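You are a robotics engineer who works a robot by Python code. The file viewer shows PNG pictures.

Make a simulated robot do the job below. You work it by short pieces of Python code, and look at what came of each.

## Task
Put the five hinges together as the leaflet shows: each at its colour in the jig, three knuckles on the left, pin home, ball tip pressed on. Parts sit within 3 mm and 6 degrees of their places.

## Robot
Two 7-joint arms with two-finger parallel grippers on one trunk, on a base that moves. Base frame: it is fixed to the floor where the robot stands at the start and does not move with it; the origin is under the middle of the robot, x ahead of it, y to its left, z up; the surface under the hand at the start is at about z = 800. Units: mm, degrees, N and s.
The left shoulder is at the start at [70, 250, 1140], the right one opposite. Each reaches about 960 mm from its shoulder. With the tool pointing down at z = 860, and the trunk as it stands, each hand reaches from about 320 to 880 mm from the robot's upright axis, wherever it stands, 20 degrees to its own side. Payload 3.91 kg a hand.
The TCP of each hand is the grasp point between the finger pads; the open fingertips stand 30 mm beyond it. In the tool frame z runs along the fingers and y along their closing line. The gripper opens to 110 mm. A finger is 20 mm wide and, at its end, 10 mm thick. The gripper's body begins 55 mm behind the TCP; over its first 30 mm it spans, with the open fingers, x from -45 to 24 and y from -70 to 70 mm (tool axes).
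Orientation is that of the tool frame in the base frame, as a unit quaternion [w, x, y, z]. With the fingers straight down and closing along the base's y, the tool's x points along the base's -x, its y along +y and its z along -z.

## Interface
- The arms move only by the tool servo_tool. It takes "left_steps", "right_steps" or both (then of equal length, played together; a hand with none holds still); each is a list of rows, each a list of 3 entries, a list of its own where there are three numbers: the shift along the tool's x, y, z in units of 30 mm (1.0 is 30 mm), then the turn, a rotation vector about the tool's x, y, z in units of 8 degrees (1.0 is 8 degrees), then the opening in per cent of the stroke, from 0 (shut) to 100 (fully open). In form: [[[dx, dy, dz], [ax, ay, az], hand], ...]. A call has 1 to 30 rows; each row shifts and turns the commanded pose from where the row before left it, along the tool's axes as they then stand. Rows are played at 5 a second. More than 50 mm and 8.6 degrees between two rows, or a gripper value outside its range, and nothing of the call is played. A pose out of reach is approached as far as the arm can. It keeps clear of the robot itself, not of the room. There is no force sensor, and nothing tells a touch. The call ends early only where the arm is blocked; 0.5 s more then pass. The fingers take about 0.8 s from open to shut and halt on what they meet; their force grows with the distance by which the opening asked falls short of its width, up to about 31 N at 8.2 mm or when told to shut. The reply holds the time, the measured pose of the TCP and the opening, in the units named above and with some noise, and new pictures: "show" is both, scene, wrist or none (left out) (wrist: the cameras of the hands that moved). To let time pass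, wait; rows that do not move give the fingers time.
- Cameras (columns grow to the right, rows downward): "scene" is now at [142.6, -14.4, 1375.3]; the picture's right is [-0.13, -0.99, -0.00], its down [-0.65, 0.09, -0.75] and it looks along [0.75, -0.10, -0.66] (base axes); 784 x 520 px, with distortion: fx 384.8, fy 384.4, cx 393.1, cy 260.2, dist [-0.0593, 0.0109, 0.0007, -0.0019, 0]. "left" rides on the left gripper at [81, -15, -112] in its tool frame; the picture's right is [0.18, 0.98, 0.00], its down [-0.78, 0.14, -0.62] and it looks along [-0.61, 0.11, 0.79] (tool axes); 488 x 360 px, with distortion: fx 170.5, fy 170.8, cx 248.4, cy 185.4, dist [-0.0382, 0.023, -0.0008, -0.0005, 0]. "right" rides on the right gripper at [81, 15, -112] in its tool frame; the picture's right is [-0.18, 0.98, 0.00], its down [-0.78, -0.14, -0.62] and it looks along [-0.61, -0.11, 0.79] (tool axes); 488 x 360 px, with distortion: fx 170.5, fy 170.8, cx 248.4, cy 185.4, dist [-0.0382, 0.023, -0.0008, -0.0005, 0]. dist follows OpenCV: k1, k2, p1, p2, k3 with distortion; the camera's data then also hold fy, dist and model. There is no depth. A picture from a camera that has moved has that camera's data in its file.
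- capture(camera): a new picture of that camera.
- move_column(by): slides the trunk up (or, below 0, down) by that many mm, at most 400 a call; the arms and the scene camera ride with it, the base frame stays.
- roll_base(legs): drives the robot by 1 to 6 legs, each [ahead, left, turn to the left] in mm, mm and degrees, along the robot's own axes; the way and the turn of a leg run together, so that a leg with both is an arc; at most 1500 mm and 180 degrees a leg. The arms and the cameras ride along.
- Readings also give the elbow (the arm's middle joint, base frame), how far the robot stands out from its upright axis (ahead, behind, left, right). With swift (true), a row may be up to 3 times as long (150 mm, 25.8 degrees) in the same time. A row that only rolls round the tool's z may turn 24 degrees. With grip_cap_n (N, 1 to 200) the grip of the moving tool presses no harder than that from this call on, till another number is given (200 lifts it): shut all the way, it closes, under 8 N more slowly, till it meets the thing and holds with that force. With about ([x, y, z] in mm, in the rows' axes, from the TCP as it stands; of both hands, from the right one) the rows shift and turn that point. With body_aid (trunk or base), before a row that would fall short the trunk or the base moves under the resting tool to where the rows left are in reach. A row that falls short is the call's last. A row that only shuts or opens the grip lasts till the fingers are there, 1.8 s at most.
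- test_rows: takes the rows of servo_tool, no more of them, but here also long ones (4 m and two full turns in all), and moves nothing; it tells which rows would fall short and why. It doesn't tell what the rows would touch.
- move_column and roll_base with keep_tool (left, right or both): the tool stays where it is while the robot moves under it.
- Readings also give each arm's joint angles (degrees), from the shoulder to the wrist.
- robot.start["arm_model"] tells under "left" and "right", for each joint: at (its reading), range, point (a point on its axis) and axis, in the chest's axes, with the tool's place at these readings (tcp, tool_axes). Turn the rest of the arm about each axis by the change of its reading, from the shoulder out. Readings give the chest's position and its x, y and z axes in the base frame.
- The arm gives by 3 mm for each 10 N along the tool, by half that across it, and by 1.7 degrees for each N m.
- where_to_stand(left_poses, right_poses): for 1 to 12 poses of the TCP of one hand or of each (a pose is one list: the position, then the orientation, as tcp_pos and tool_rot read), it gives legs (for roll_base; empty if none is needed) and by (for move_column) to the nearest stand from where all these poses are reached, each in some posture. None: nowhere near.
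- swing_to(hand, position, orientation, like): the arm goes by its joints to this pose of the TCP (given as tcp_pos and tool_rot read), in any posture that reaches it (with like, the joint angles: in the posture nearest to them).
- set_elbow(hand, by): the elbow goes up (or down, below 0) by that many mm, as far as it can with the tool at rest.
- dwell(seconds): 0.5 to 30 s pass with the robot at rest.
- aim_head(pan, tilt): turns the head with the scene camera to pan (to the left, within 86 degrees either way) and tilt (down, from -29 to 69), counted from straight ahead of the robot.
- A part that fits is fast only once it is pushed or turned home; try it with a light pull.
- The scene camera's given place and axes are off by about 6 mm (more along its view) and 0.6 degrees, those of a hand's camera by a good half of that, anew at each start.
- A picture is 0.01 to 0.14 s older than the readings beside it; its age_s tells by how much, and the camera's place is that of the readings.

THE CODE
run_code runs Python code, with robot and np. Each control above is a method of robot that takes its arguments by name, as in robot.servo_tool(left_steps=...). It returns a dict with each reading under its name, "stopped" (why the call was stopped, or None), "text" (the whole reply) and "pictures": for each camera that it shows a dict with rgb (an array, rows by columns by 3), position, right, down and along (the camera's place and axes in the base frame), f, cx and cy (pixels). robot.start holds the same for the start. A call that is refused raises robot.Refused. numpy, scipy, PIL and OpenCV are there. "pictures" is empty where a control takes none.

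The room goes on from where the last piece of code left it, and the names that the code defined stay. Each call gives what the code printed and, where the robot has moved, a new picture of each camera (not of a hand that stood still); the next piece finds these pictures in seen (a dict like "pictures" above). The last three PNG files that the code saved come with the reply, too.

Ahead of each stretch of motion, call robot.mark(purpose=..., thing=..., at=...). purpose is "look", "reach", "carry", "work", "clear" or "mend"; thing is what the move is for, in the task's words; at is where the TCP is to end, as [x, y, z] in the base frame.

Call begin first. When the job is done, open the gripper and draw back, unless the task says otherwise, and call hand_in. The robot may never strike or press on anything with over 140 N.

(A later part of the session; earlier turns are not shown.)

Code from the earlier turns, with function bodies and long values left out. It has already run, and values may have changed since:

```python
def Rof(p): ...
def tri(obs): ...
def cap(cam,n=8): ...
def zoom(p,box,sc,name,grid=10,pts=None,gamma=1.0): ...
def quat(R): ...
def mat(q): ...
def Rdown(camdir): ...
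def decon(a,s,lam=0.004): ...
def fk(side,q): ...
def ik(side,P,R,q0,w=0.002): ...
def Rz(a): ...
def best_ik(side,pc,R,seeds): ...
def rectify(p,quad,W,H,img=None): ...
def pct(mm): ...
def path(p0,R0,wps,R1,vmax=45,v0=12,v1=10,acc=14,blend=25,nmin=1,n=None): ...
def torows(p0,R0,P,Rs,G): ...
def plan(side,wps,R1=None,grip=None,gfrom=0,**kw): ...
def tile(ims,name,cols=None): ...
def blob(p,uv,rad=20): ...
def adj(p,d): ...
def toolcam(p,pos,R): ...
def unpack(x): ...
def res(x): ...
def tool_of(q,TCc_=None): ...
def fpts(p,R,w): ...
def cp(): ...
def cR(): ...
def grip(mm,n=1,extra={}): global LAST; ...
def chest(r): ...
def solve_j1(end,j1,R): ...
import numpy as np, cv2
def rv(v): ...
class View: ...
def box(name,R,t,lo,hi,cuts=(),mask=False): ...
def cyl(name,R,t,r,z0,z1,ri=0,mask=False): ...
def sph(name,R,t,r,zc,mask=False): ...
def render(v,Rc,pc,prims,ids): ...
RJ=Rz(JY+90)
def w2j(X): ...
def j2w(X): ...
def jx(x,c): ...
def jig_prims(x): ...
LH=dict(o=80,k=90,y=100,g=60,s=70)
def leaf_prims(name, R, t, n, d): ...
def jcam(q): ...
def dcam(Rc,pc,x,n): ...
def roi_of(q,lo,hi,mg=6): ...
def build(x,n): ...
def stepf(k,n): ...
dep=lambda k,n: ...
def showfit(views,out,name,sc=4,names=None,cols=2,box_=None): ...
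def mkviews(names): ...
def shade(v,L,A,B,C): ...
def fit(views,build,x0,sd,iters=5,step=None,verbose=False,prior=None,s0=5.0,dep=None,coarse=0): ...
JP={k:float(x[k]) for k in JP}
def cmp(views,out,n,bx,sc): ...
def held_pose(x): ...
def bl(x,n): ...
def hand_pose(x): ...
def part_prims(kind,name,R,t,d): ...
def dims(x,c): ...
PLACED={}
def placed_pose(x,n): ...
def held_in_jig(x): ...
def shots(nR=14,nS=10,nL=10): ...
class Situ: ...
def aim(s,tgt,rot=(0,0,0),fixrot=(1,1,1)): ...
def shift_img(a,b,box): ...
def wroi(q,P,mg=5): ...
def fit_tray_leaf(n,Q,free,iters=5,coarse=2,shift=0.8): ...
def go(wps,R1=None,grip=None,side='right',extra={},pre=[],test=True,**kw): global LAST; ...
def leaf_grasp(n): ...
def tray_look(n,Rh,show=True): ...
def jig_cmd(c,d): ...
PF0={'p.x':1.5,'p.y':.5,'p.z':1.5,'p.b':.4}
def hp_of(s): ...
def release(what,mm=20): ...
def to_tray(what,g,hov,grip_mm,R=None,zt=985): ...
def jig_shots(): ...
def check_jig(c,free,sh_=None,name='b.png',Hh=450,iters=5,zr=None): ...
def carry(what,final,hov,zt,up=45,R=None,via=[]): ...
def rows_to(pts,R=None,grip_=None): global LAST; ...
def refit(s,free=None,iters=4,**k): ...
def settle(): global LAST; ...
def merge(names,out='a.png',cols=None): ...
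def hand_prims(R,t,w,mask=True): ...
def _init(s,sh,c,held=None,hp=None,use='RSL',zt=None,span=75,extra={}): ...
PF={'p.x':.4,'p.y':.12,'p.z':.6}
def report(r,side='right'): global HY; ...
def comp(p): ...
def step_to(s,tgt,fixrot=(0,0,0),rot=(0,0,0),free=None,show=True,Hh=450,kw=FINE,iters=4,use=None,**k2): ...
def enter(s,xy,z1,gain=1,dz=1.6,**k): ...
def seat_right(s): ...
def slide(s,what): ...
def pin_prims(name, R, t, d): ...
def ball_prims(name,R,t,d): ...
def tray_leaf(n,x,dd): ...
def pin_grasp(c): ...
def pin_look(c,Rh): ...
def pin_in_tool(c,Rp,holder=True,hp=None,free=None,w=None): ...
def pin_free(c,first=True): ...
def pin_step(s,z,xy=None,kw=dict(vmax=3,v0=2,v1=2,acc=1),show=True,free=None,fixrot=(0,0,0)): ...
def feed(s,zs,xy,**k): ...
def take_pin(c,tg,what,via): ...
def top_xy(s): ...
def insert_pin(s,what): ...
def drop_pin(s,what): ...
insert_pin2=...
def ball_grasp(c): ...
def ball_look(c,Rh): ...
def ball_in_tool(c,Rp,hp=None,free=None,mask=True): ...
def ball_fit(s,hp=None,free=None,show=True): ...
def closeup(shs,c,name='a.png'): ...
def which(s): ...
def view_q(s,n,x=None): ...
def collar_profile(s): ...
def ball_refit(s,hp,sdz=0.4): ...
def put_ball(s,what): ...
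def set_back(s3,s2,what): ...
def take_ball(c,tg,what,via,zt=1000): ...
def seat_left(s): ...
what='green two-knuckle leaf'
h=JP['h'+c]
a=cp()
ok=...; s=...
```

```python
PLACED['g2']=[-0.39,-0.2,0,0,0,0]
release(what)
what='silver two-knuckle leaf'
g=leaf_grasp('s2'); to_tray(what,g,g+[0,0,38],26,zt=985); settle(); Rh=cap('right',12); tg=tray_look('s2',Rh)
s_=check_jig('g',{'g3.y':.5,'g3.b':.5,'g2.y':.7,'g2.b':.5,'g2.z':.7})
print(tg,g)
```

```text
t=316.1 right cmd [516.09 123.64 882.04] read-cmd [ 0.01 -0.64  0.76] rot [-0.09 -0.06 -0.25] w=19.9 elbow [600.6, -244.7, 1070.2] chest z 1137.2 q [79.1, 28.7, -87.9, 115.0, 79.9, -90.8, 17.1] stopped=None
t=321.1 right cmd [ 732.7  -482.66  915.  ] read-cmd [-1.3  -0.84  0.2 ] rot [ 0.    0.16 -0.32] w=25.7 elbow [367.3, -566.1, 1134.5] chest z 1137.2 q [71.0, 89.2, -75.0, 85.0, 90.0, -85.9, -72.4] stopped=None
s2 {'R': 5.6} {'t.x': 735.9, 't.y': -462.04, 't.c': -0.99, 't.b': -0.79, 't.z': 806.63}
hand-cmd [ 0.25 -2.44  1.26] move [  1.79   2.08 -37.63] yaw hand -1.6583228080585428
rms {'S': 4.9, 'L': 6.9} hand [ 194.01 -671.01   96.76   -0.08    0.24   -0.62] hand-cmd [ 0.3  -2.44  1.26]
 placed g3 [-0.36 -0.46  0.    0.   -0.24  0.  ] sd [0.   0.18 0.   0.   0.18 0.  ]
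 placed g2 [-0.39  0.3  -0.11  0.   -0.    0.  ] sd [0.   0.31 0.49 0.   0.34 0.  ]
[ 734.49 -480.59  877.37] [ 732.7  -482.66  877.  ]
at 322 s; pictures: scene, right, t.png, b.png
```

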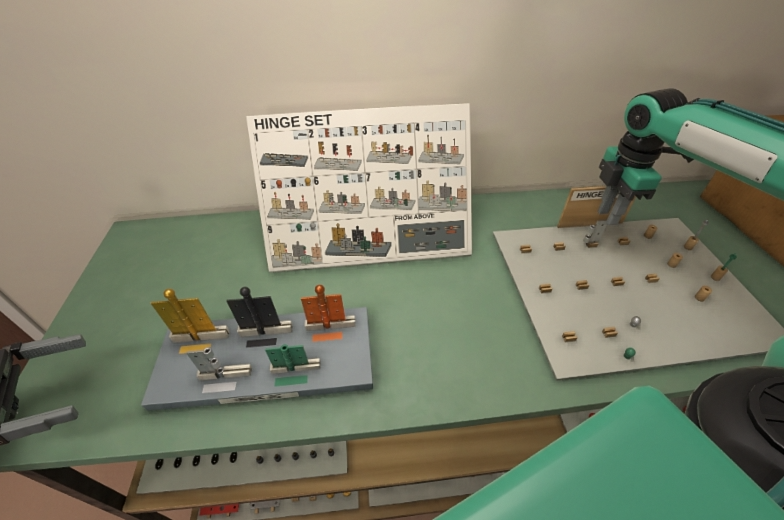

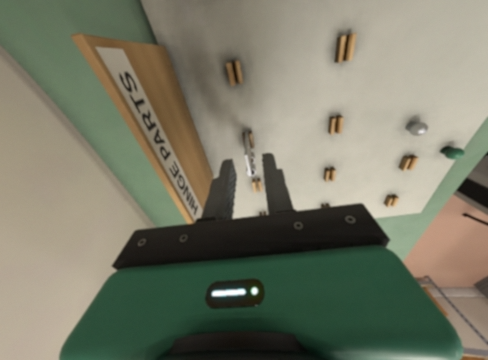

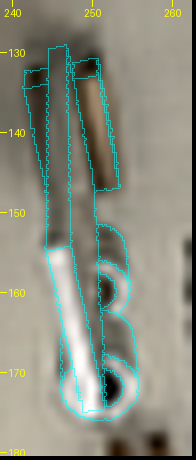

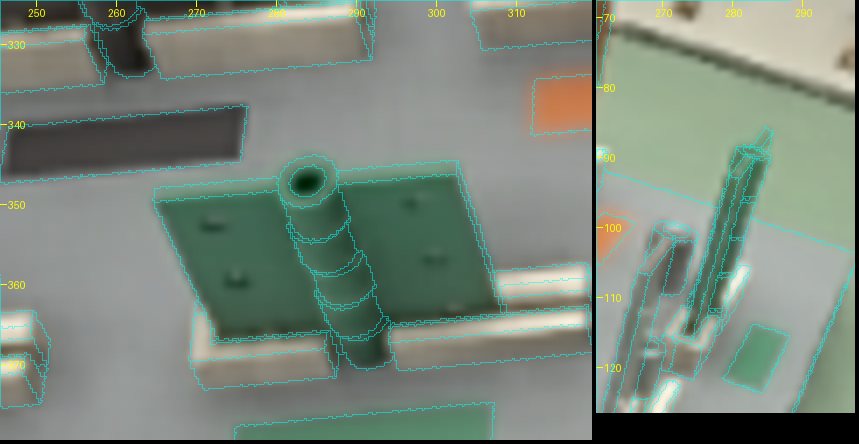

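```python
PLACED['g2']=[-0.39,0.1,0,0,0,0];PLACED['g3'][1]=-0.42
for c_ in 'ykogs': print(c_,j2w(np.array([jx(JP,c_),JP['y'+c_],0])).round(1),LH[c_])
c='s';H=LH[c];h=JP['h'+c]
go([comp(tg-[0,0,0.5])],vmax=14,v0=8,v1=4,acc=5); grip(0)
carry(what,jig_cmd(c,[0,-22,H+2]),jig_cmd(c,[-0.8,-36.5,H+2+h+6]),1005,via=[[650,-240,1005],[535,-40,1005]]); settle()
s=Situ(shots(),c,c+'2',[-21,-0.5,H+2,0.15,0,0.1]).run({**PF0,'p.y':.2},iters=5,coarse=2); s.show()
```

```text
y [594.1 303.3 819.5] 100
k [592.1 193.6 819.5] 90
o [590.1  83.8 819.5] 80
g [516.7 140.1 819.5] 60
s [518.7 249.9 819.5] 70
t=323.0 right cmd [ 734.49 -481.62  876.87] read-cmd [-1.79 -1.48  2.13] rot [ 0.    0.16 -0.32] w=25.7 elbow [373.1, -565.3, 1130.1] chest z 1137.2 q [67.7, 88.2, -76.9, 84.0, 90.2, -80.9, -72.4] stopped=None
t=323.5 right cmd [ 734.49 -481.62  876.87] read-cmd [-1.59 -1.78  1.73] rot [-0.08  0.24 -0.32] w=2.0 elbow [371.5, -562.8, 1132.5] chest z 1137.2 q [67.7, 88.2, -76.9, 83.9, 90.3, -80.9, -72.5] stopped=None
t=329.3 right cmd [517.16 216.09 909.4 ] read-cmd [ 1.84 -1.09  0.  ] rot [ 0.03 -0.15 -0.29] w=1.9 elbow [600.4, -148.6, 1079.2] chest z 1136.6 q [81.3, 15.3, -85.6, 101.9, 82.0, -93.7, 17.4] stopped=None
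rms {'R': 3.2, 'S': 6.3, 'L': 5.4} hand [-33.01  23.3   89.86  -0.12   0.04  -0.12] hand-cmd [ 1.42 -2.87 -0.04]
 held in tool [-22.29  -0.45  72.39   0.15  -0.05   0.1 ]  -> from axis [  1.15 -14.49  17.44] rot [-0.07 -0.11 -0.22]
at 330 s; pictures: scene, right, a.png
```

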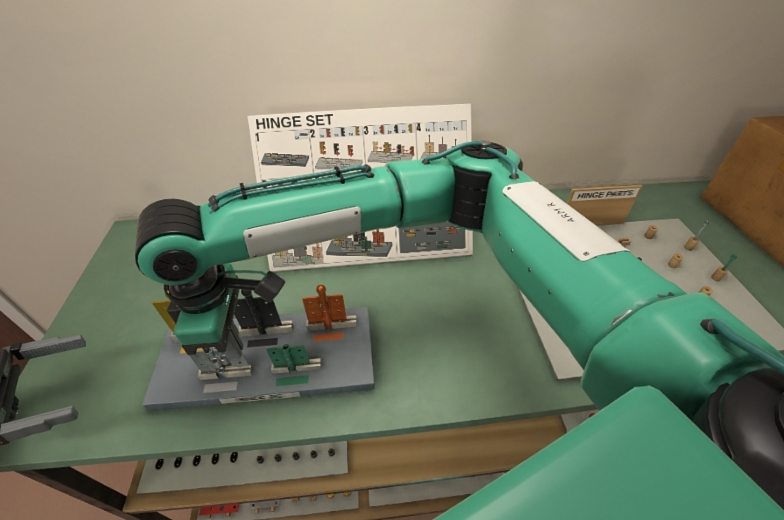

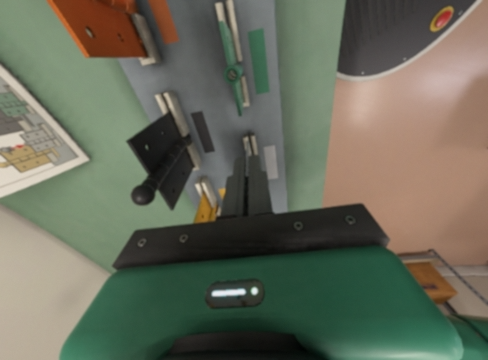

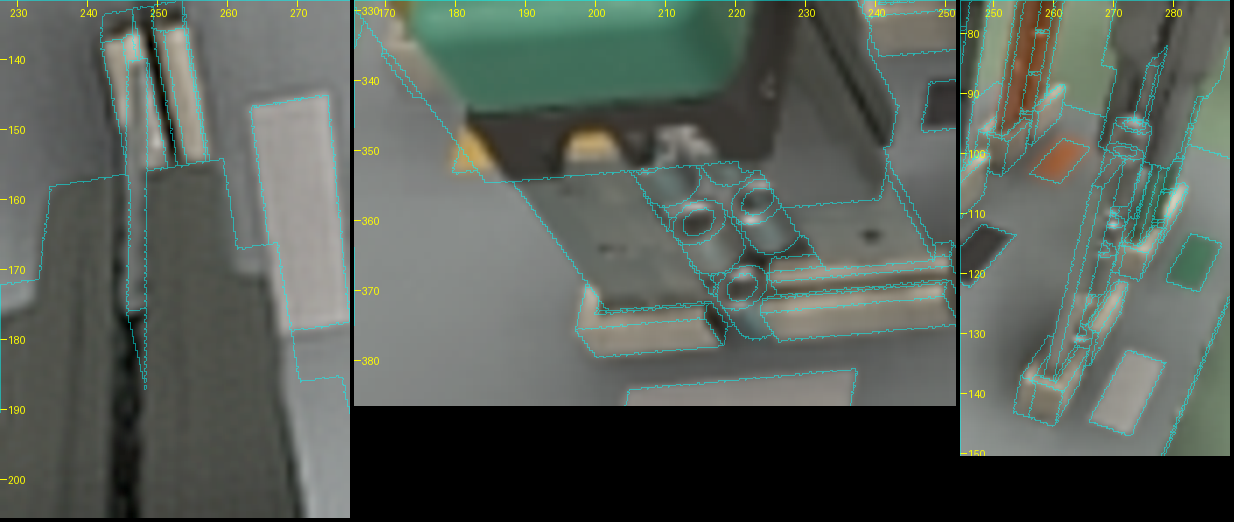

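```python
s=step_to(s,[0.1,-15.0,h+1.3],fixrot=(0,0,0),show=True)
print(s.err, s.rot)
```

```text
t=330.3 right cmd [516.1  215.85 905.76] read-cmd [ 1.7  -0.85  0.24] rot [ 0.03 -0.15 -0.29] w=1.9 elbow [598.0, -148.0, 1077.5] chest z 1136.6 q [81.1, 15.4, -85.8, 102.1, 81.7, -93.5, 17.5] stopped=None
rms {'R': 3.1, 'S': 6.2, 'L': 5.6} hand [-33.82  23.12  87.22  -0.1    0.05  -0.06] hand-cmd [ 1.66 -2.79  0.96]
 held in tool [-22.34  -0.49  72.2    0.15  -0.05   0.1 ]  -> from axis [  0.34 -14.59  14.99] rot [-0.05 -0.1  -0.16]
[  0.34 -14.59  14.99] [-0.05 -0.1  -0.16]
at 330 s; pictures: scene, right, a.png
```

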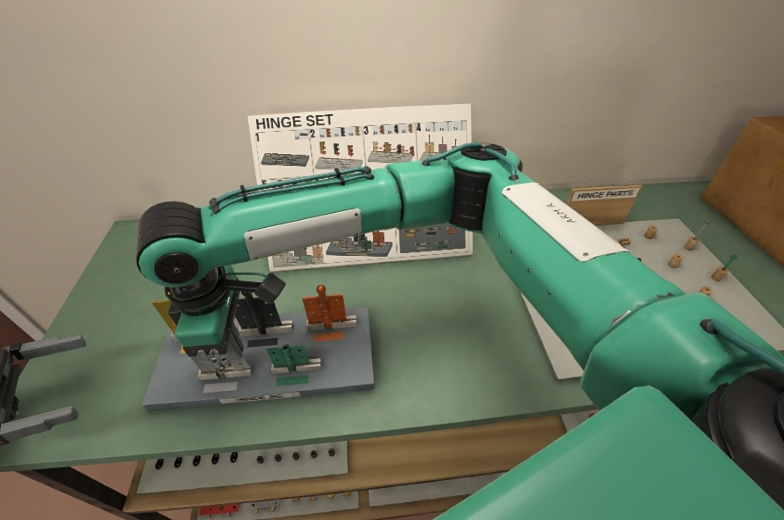

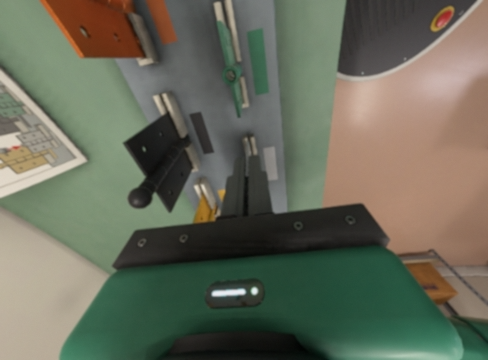

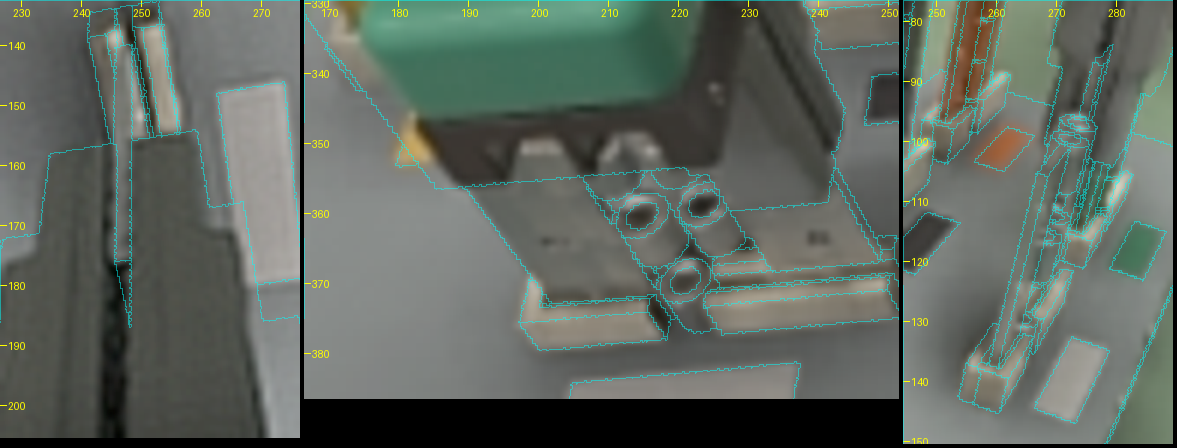

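```python
a=cp()
rows_to([a+RJ@np.array(d) for d in ([-0.45,-0.1,-1],[-0.55,-0.2,-2],[-0.55,-0.2,-3],[-0.55,-0.2,-4.2],[-0.55,-0.2,-5.4])])
s=refit(s); s.show()
```

```text
t=331.6 right cmd [515.54 215.66 900.36] read-cmd [ 0.46 -1.16  1.64] rot [ 0.03 -0.31 -0.29] w=1.9 elbow [599.3, -146.3, 1073.9] chest z 1136.6 q [80.7, 15.3, -86.1, 102.1, 81.1, -93.2, 17.7] stopped=None
rms {'R': 3.1, 'S': 5.8, 'L': 5.7} hand [-35.05  22.87  81.84  -0.12  -0.05  -0.04] hand-cmd [ 0.98 -2.84  0.98]
 held in tool [-22.31  -0.49  72.34   0.15  -0.05   0.1 ]  -> from axis [ -0.76 -14.9    9.48] rot [-0.08 -0.2  -0.14]
at 332 s; pictures: scene, right, a.png
```

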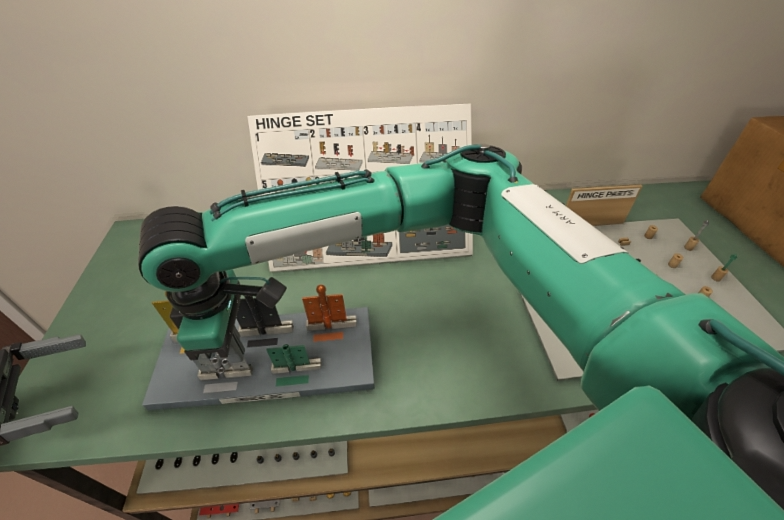

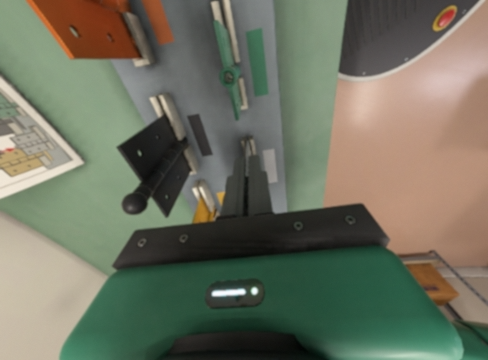

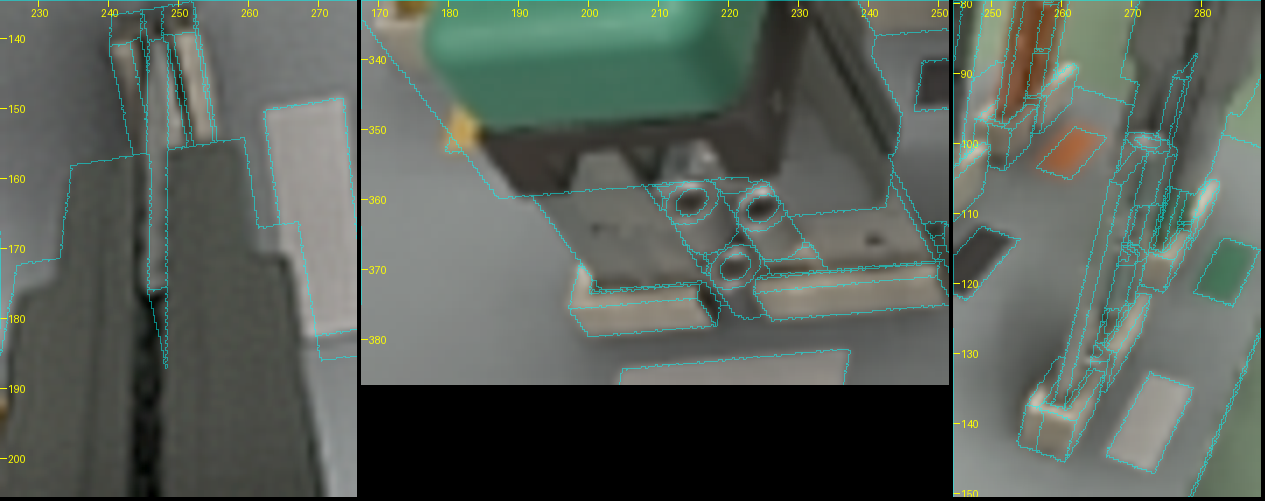

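```python
s=step_to(s,[s.err[0]+0.2,s.err[1]+0.2,-0.8],kw=dict(vmax=3,v0=2,v1=1.5,acc=1),show=False)
ok=s.err[2]<0.5
if ok:
    robot.mark(purpose='work',thing=what,at=(cp()+[0,-1.2-s.err[1],0]).round(1).tolist())
    fr={**PF,c+'3.y':.4,c+'3.b':.4}
    a=cp();d=-1.2-s.err[1]-3.0
    rows_to([a+RJ@[0,d*t,z] for t,z in((.2,0),(.45,0),(.7,0.2),(.9,0.5),(1,0.6))])
    s=refit(s,fr)
print(ok); s.show()
```

```text
t=332.9 right cmd [515.64 215.75 890.08] read-cmd [ 0.26 -2.25  1.32] rot [-0.05 -0.07 -0.29] w=1.9 elbow [599.1, -150.3, 1069.6] chest z 1136.6 q [79.8, 15.5, -86.6, 101.9, 80.4, -92.6, 17.4] stopped=None
rms {'R': 3.1, 'S': 6.2, 'L': 5.9} hand [-34.75  21.63  71.91   0.     0.19  -0.01] hand-cmd [ 1.19 -4.17  1.33]
 held in tool [-22.32  -0.49  72.75   0.15  -0.05   0.1 ]  -> from axis [ -0.78 -15.97  -0.82] rot [ 0.05  0.04 -0.11]
t=334.1 right cmd [515.86 227.52 890.68] read-cmd [ 1.04 -2.42  1.02] rot [-0.13 -0.15 -0.29] w=1.9 elbow [595.6, -136.5, 1069.7] chest z 1136.5 q [79.9, 13.8, -86.6, 100.0, 80.2, -92.7, 17.1] stopped=None
rms {'R': 3.4, 'S': 5.4, 'L': 5.6} hand [-34.92  33.4   71.66  -0.06   0.03   0.01] hand-cmd [ 1.02 -4.17  0.48]
 held in tool [-22.3   -0.54  72.66   0.15  -0.05   0.1 ]  -> from axis [-0.7  -4.32 -1.  ] rot [-0.02 -0.12 -0.09]
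 placed s3 [-0.4  -1.28  0.    0.   -0.4   0.  ] sd [0.   0.33 0.   0.   0.33 0.  ]
True
at 334 s; pictures: scene, right, a.png
```

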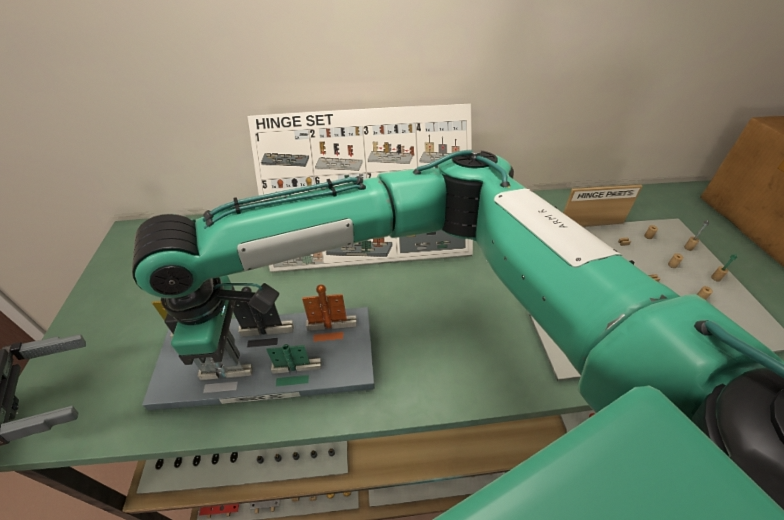

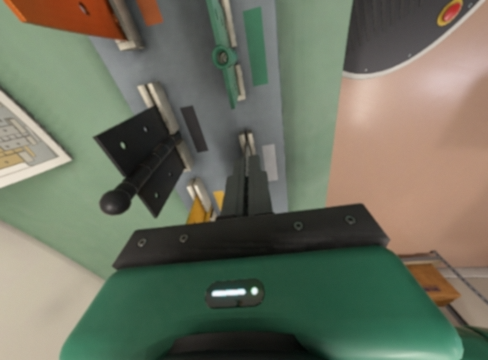

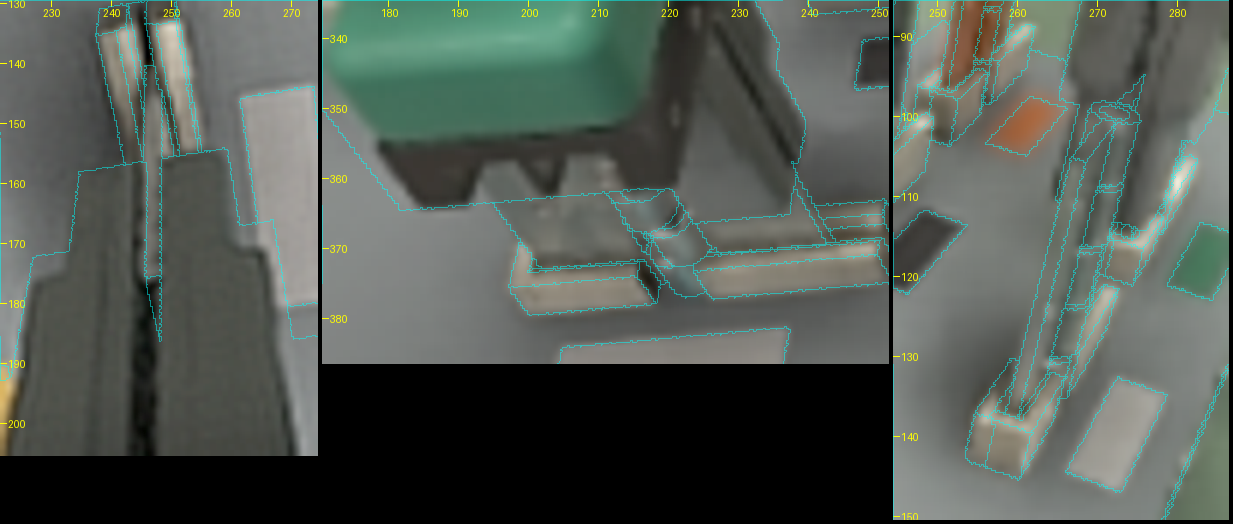

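```python
go([cp()+RJ@[0.1,3.1,0]],vmax=2,v0=2,v1=1.5,acc=1,nmin=2)
s=refit(s,fr); s.show()
```

```text
t=335.0 right cmd [516.01 230.62 890.68] read-cmd [ 1.89 -0.42 -0.18] rot [ 0.03 -0.15 -0.29] w=1.9 elbow [593.9, -135.1, 1070.3] chest z 1136.6 q [79.9, 13.4, -86.6, 99.4, 80.2, -92.6, 17.0] stopped=None
rms {'R': 3.4, 'S': 5.4, 'L': 5.8} hand [-34.75  37.06  71.69  -0.07   0.09  -0.05] hand-cmd [ 1.09 -3.61  0.51]
 held in tool [-22.14  -0.6   72.68   0.15  -0.05   0.1 ]  -> from axis [-0.53 -0.82 -1.  ] rot [-0.03 -0.06 -0.15]
 placed s3 [-0.4  -1.16  0.    0.   -0.31  0.  ] sd [0.   0.32 0.   0.   0.32 0.  ]
at 335 s; pictures: scene, right, a.png
```

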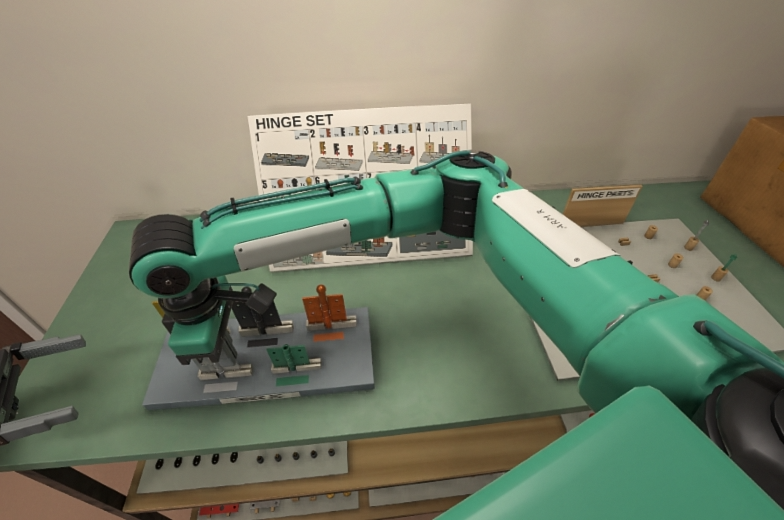

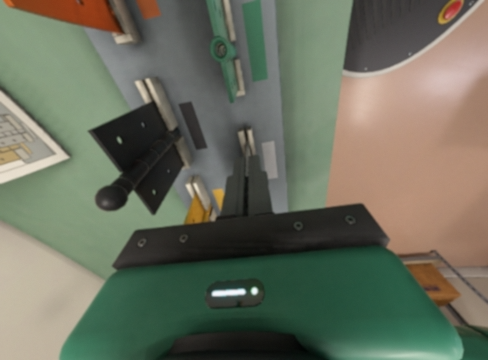

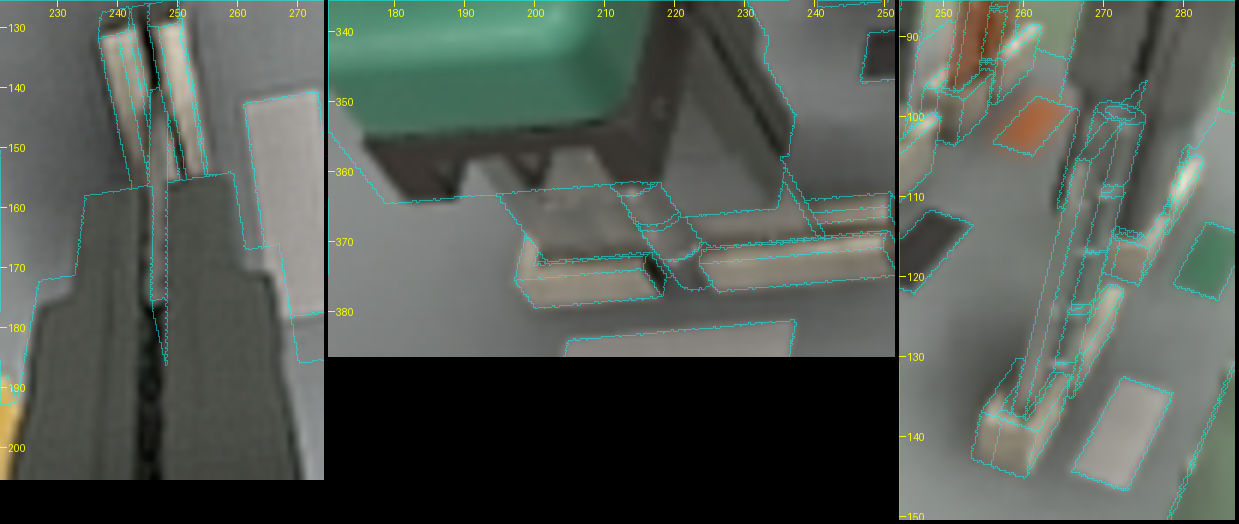

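```python
PLACED['s2']=[-0.5,-0.85,-0.5,0,0,0];PLACED['s3'][2]=-0.5
release(what)
c='g';what='green pin'
g=pin_grasp(c); to_tray(what,g,g+[0,0,20],26,zt=990); settle(); Rh=cap('right',12); tg=pin_look(c,Rh)
s_=check_jig('s',{'s3.y':.5,'s3.b':.5,'s2.y':.7,'s2.b':.5,'s2.z':.7,'s3.z':.5})
print(tg,g)
```

```text
t=335.7 right cmd [516.01 230.62 890.68] read-cmd [ 1.69 -0.82  0.12] rot [-0.05 -0.07 -0.29] w=19.7 elbow [596.7, -134.7, 1069.9] chest z 1136.6 q [79.9, 13.4, -86.5, 99.5, 80.3, -92.7, 17.0] stopped=None
t=342.2 right cmd [ 609.11 -693.34  913.  ] read-cmd [-0.91  0.64  1.7 ] rot [ 0.    0.16 -0.32] w=25.8 elbow [251.5, -598.6, 1159.9] chest z 1141.6 q [79.9, 106.8, -89.8, 74.9, 95.3, -81.6, -100.4] stopped=None
gp {'R': 3.5} {'t.x': 610.06, 't.y': -690.45, 't.a': -0.23, 't.b': 0.16, 't.z': 805.18}
hand-cmd [-0.16 -0.42  2.02] move [  1.27   3.53 -21.84]
rms {'S': 5.9, 'L': 5.6} hand [  73.81 -881.87   95.52    0.05    0.31   -0.66] hand-cmd [-0.15 -0.42  2.02]
 placed s3 [-0.4  -1.46 -0.82  0.   -0.29  0.  ] sd [0.   0.17 0.25 0.   0.15 0.  ]
 placed s2 [-0.5  -0.78 -0.72  0.    0.32  0.  ] sd [0.   0.22 0.32 0.   0.22 0.  ]
[ 609.97 -689.81  891.16] [ 609.11 -693.34  893.  ]
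at 343 s; pictures: scene, right, t.png, b.png
```

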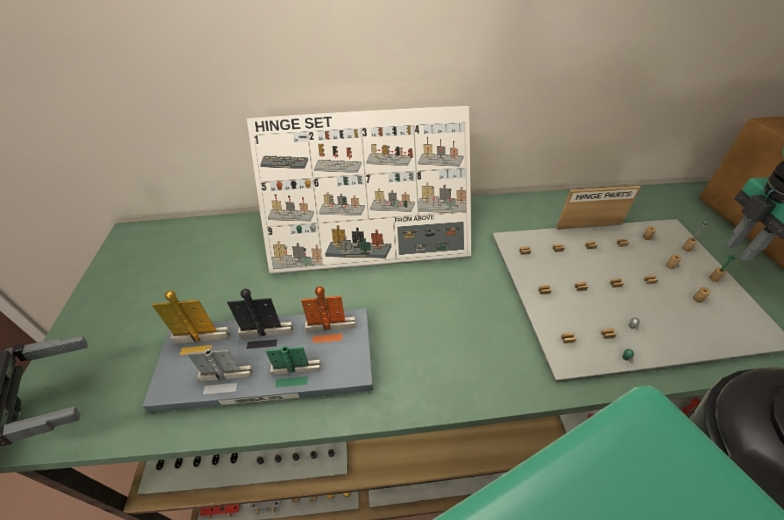

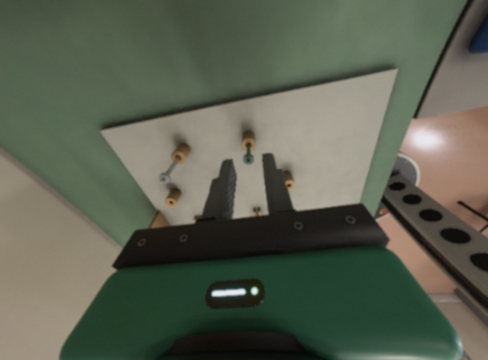

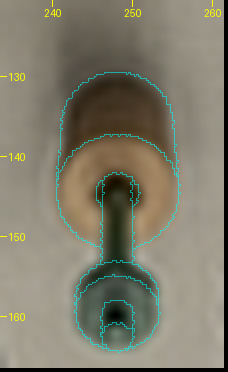

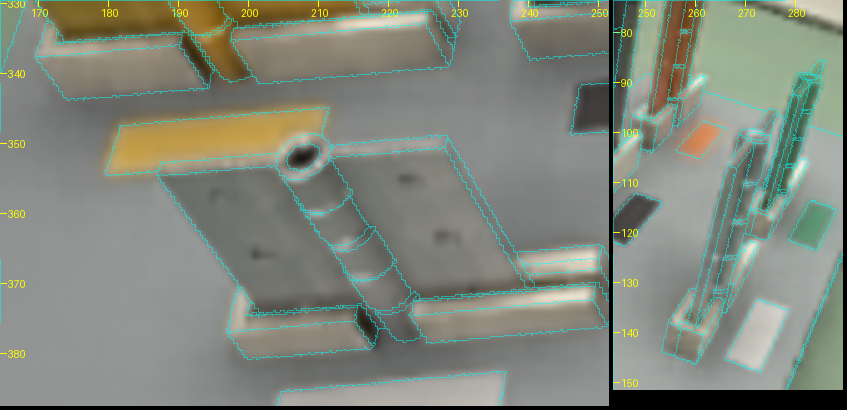

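```python
PLACED['s3']=[-0.4,-1.3,-0.7,0,-0.25,0];PLACED['s2']=[-0.5,-0.8,-0.7,0,0.1,0]
s=take_pin(c,tg,what,via=[[550,-250]])
print(s.err,s.rot,top_xy(s))
```

```text
t=343.8 right cmd [ 609.97 -690.91  890.66] read-cmd [-1.87 -0.79  2.04] rot [ 0.    0.16 -0.32] w=25.8 elbow [257.6, -597.4, 1160.1] chest z 1141.6 q [79.1, 106.3, -92.8, 74.9, 96.5, -78.1, -100.2] stopped=None
pin [-1.53 -1.33 87.52  0.09  0.26  0.  ] tip [-1.21 -1.45 87.53] head underside [-1.47 -1.36 29.53] rms 3.4714236645971237 {} {'p.x': 0.5, 'p.y': 0.18, 'p.z': 0.77, 'p.a': 0.2, 'p.b': 0.25}
t=344.4 right cmd [ 609.97 -690.91  890.66] read-cmd [-1.57 -0.89  2.34] rot [ 0.    0.32 -0.32] w=9.6 elbow [253.8, -597.1, 1158.2] chest z 1141.6 q [79.1, 106.2, -92.7, 74.7, 96.5, -78.3, -100.3] stopped=None
pin [-1.28 -0.69 87.07  0.44  0.08  0.  ] tip [-1.19 -1.24 87.07] head underside [-1.26 -0.8  29.07] rms 4.105245982604916 {} {'p.x': 0.62, 'p.y': 0.29, 'p.z': 1.12, 'p.a': 0.31, 'p.b': 0.32}
t=345.6 right cmd [ 609.97 -690.91  932.66] read-cmd [-1.17 -0.89  0.64] rot [ 0.    0.16 -0.32] w=9.6 elbow [247.9, -596.0, 1162.4] chest z 1141.6 q [79.1, 107.1, -86.5, 75.4, 94.9, -84.3, -99.9] stopped=None
pin [-1.49 -0.23 87.06  1.14  0.14  0.  ] tip [-1.32 -1.66 87.04] head underside [-1.46 -0.51 29.06] rms 8.1222761482141 {} {'p.x': 0.46, 'p.y': 0.38, 'p.z': 0.47, 'p.a': 0.23, 'p.b': 0.45}
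t=351.3 right cmd [516.01 141.54 972.97] read-cmd [-0.31 -1.74  0.63] rot [-0.05 -0.07 -0.29] w=9.6 elbow [605.4, -222.3, 1123.9] chest z 1141.5 q [86.9, 25.8, -83.1, 113.4, 89.5, -96.2, 18.9] stopped=None
rms {'R': 3.6, 'S': 4.5, 'L': 8.5} hand [-33.78 -51.81 154.6   -0.17   0.07  -0.23] hand-cmd [ 0.45 -3.43  1.12]
 held in tool [-1.24 -0.14 87.    1.37  0.87  0.  ]  -> from axis [ 1.5  -2.14 67.61] rot [-1.05 -1.3  -0.23]
 placed g3 [-0.36 -0.37  0.    0.   -0.36  0.  ] sd [0.   0.17 0.   0.   0.21 0.  ]
[ 1.5  -2.14 67.61] [-1.05 -1.3  -0.23] [-0.73 -0.37]
at 352 s; pictures: scene, right, a.png
```

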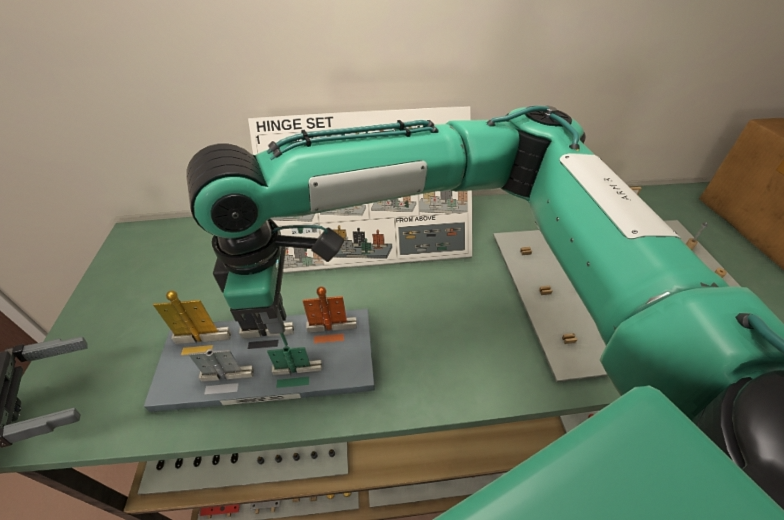

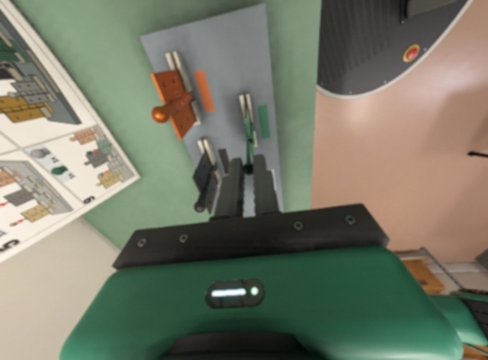

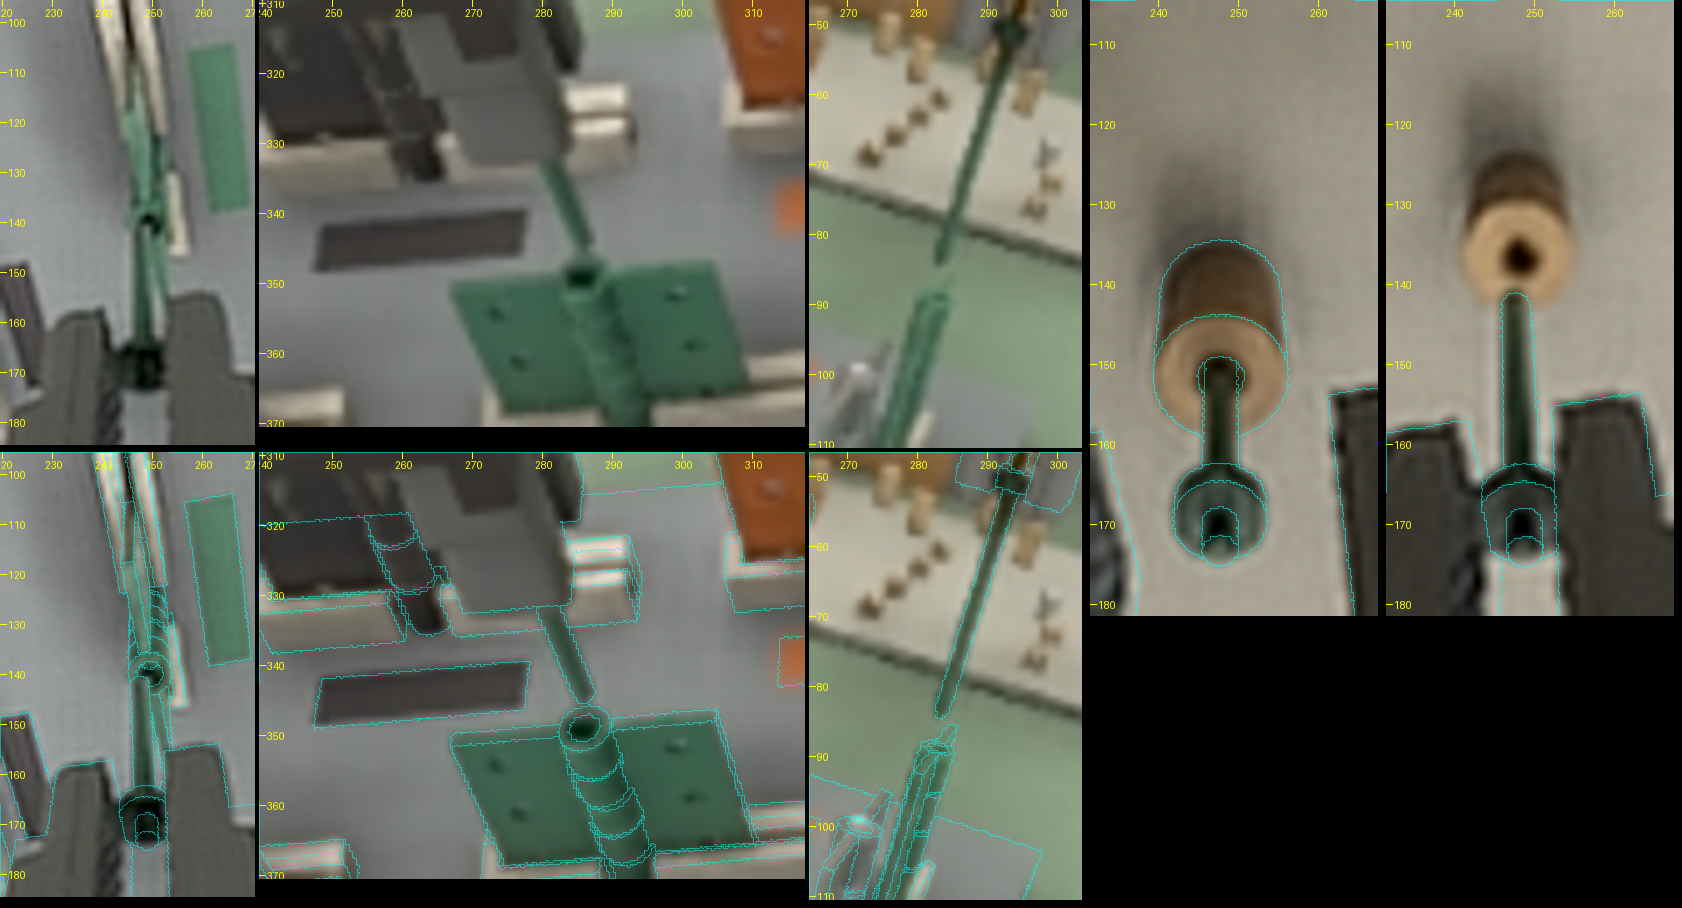

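```python
H=LH[c]
robot.mark(purpose='work',thing=what,at=(cp()-[0,0,s.err[2]-4.5]).round(1).tolist())
s=pin_step(s,H+2,top_xy(s)+[0.3,-0.1],fixrot=(0.8,0.8,0),show=False)
s.show(Hh=480,overlay='both',zr=(H-25,2*H)); print(top_xy(s))
```

```text
t=352.6 right cmd [515.66 141.95 967.37] read-cmd [ 0.04 -2.65  0.83] rot [-0.17 -0.36 -0.29] w=9.6 elbow [607.7, -223.2, 1119.1] chest z 1141.5 q [86.1, 26.1, -83.0, 113.5, 89.2, -95.3, 18.6] stopped=None
rms {'R': 3.6, 'S': 4.6, 'L': 8.6} hand [-34.36 -51.21 149.39   0.52   0.88  -0.22] hand-cmd [ 0.22 -3.23  1.51]
 held in tool [-1.2  -0.11 86.86  1.3   1.12  0.  ]  -> from axis [-0.43 -0.83 62.52] rot [-0.6  -0.42 -0.22]
 placed g3 [-0.36 -0.38  0.    0.   -0.23  0.  ] sd [0.   0.17 0.   0.   0.21 0.  ]
[-0.61 -0.38]
at 353 s; pictures: scene, right, a.png
```

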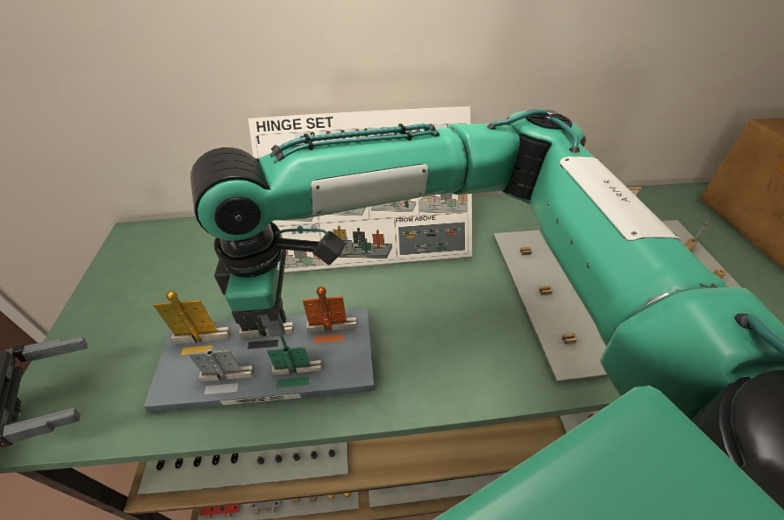

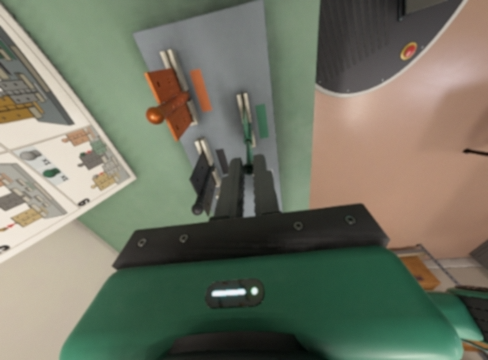

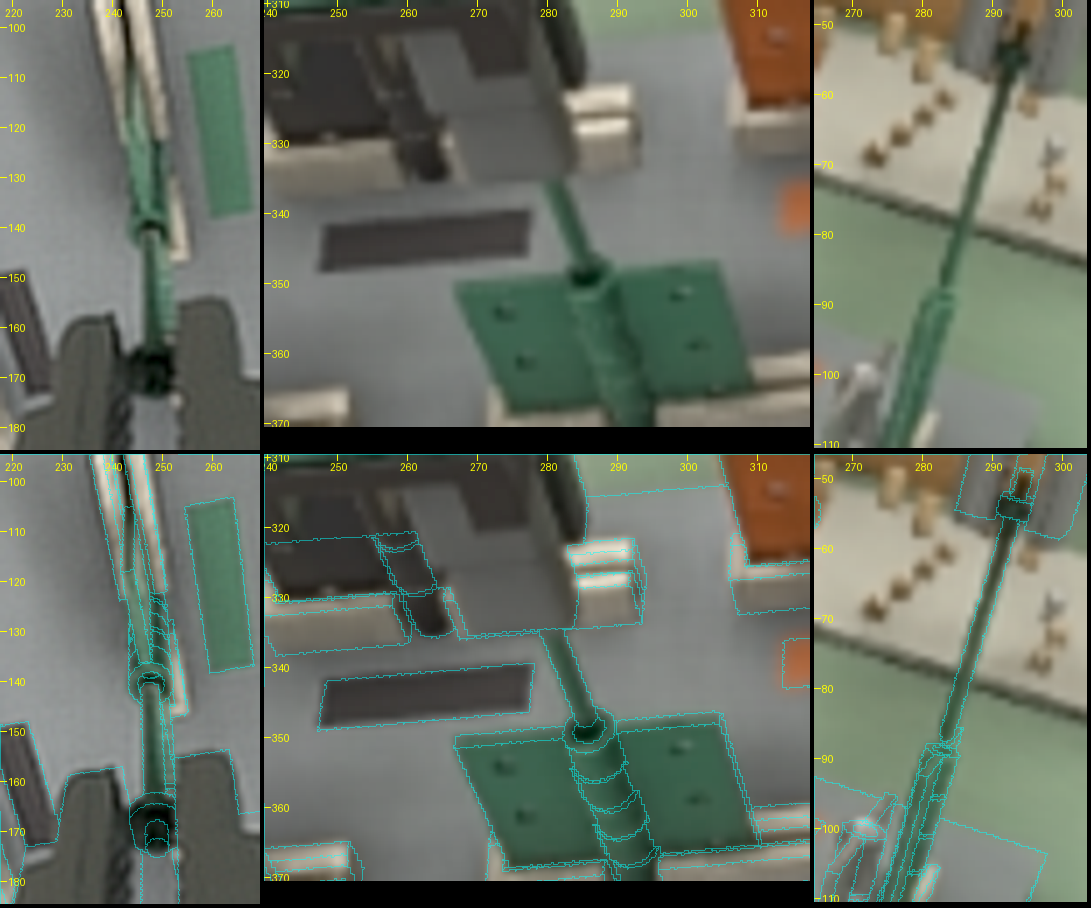

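```python
s,ok=insert_pin2(s); print(ok,s.err,s.rot)
```

```text
t=354.2 right cmd [515.66 142.32 955.85] read-cmd [-0.26 -1.82  1.45] rot [-0.17 -0.36 -0.29] w=9.6 elbow [606.4, -221.5, 1110.8] chest z 1141.5 q [85.1, 26.0, -83.7, 113.5, 87.9, -94.6, 18.6] stopped=None
rms {'R': 3.6, 'S': 4.5, 'L': 8.3} hand [-34.57 -50.18 137.43   0.47   0.81  -0.24] hand-cmd [ 0.02 -2.56  1.08]
 held in tool [-1.21 -0.09 86.81  1.46  1.15  0.  ]  -> from axis [-0.35  0.1  50.62] rot [-0.68 -0.64 -0.24]
 placed g3 [-0.36 -0.42  0.    0.   -0.15  0.  ] sd [0.   0.17 0.   0.   0.22 0.  ]
t=355.1 right cmd [515.65 141.96 946.03] read-cmd [ 0.15 -1.86  0.87] rot [-0.17 -0.36 -0.29] w=9.6 elbow [605.6, -223.4, 1107.7] chest z 1141.5 q [84.3, 26.1, -84.3, 113.6, 86.9, -94.0, 18.5] stopped=None
rms {'R': 3.6, 'S': 4.5, 'L': 7.8} hand [-35.15 -50.54 128.36   0.5    0.79  -0.25] hand-cmd [-0.56 -2.57  1.83]
 held in tool [-1.22 -0.08 86.78  1.48  1.13  0.  ]  -> from axis [-0.88 -0.19 41.59] rot [-0.63 -0.69 -0.25]
 placed g3 [-0.36 -0.45  0.    0.   -0.37  0.  ] sd [0.   0.17 0.   0.   0.22 0.  ]
t=356.5 right cmd [516.05 141.76 927.25] read-cmd [ 0.15 -1.76 -0.15] rot [-0.17 -0.36 -0.29] w=9.6 elbow [604.5, -223.9, 1099.3] chest z 1141.5 q [82.6, 26.3, -85.5, 113.4, 84.6, -92.7, 18.1] stopped=None
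rms {'R': 3.5, 'S': 4.4, 'L': 6.2} hand [-34.47 -51.18 107.44   0.56   0.76  -0.22] hand-cmd [-0.28 -3.   -0.3 ]
 held in tool [-1.25 -0.08 86.74  1.43  0.96  0.  ]  -> from axis [-0.22 -0.48 20.71] rot [-0.4  -0.67 -0.22]
 placed g3 [-0.36 -0.48  0.    0.   -0.37  0.  ] sd [0.   0.2  0.   0.   0.28 0.  ]
t=357.9 right cmd [516.05 141.76 912.54] read-cmd [ 0.35 -0.86  1.26] rot [-0.17 -0.36 -0.29] w=9.6 elbow [601.8, -226.3, 1089.8] chest z 1141.5 q [81.4, 26.3, -86.4, 113.1, 83.2, -91.9, 17.9] stopped=None
rms {'R': 3.8, 'S': 4.2, 'L': 5.1} hand [-34.11 -50.7   93.97   0.58   0.83  -0.3 ] hand-cmd [ 0.08 -2.52  0.93]
 held in tool [-1.25 -0.08 86.75  1.4   0.97  0.  ]  -> from axis [0.   0.01 7.22] rot [-0.4  -0.58 -0.3 ]
 placed g3 [-0.36 -0.48  0.    0.   -0.19  0.  ] sd [0.   0.2  0.   0.   0.34 0.  ]
True [0.   0.01 7.22] [-0.4  -0.58 -0.3 ]
at 358 s; pictures: scene, right, a.png
```

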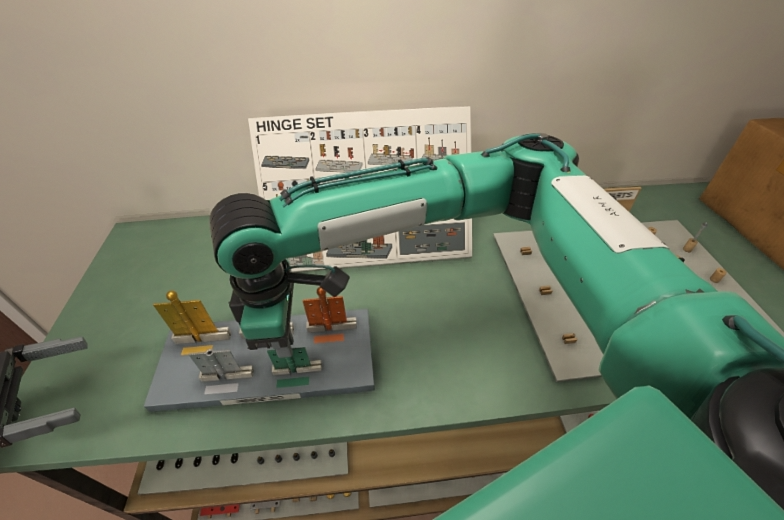

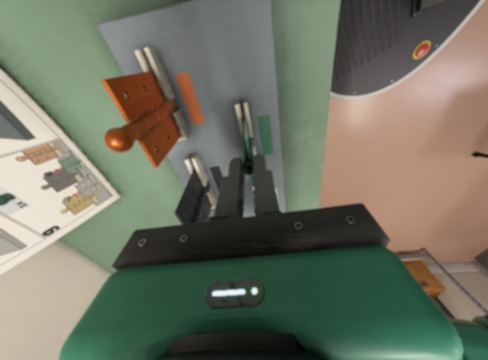

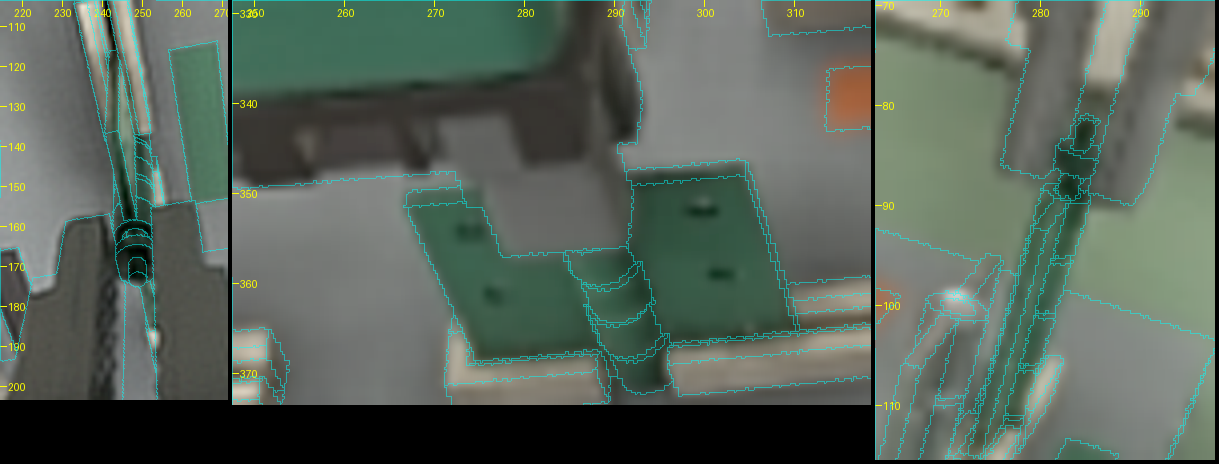

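```python
drop_pin(s,what)
c='s';what='silver pin'
g=pin_grasp(c); to_tray(what,g,g+[0,1.5,20],26,zt=990); settle(); Rh=cap('right',12); tg=pin_look(c,Rh)
s_=check_jig('g',{'g3.y':.4,'g3.b':.5,'gp.z':2,'gp.y':.5,'gp.x':.5,'g2.y':.5})
print(tg,g)
```

```text
t=358.3 right cmd [516.05 141.76 909.27] read-cmd [ 0.15 -1.76  4.13] rot [-0.09 -0.28 -0.29] w=9.6 elbow [604.4, -226.4, 1087.7] chest z 1141.6 q [81.3, 26.3, -86.4, 113.2, 82.9, -91.8, 18.0] stopped=None
t=358.9 right cmd [516.05 141.76 909.27] read-cmd [ 0.05 -1.06  0.93] rot [-0.17  0.13 -0.45] w=16.8 elbow [602.6, -223.0, 1085.6] chest z 1141.4 q [81.1, 26.3, -86.4, 113.0, 83.1, -91.6, 17.8] stopped=None
t=364.8 right cmd [ 700.34 -696.14  923.  ] read-cmd [-0.04  0.34  1.8 ] rot [ 0.08  0.08 -0.16] w=25.9 elbow [347.8, -575.4, 1142.8] chest z 1138.7 q [70.7, 92.6, -76.3, 56.4, 93.8, -85.8, -104.6] stopped=None
sp {'R': 6.9} {'t.x': 700.42, 't.y': -695.8, 't.a': 0.33, 't.b': -0.33, 't.z': 805.45}
hand-cmd [ 0.23 -0.77  0.89] move [ -0.55   0.71 -20.44]
rms {'S': 4.8, 'L': 7.0} hand [ 165.48 -883.36  104.39    0.03    0.29   -0.35] hand-cmd [ 0.25 -0.77  0.89]
 placed g3 [-0.36 -0.5   0.    0.   -0.22  0.  ] sd [0.   0.19 0.   0.   0.24 0.  ]
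 placed g2 [-0.39  0.03  0.    0.    0.    0.  ] sd [0.   0.27 0.   0.   0.   0.  ]
 placed gp [-0.25 -0.36  1.4   0.    0.    0.  ] sd [0.34 0.32 0.53 0.   0.   0.  ]
[ 699.39 -695.42  902.56] [ 700.34 -697.64  903.  ]
at 365 s; pictures: scene, right, t.png, b.png
```

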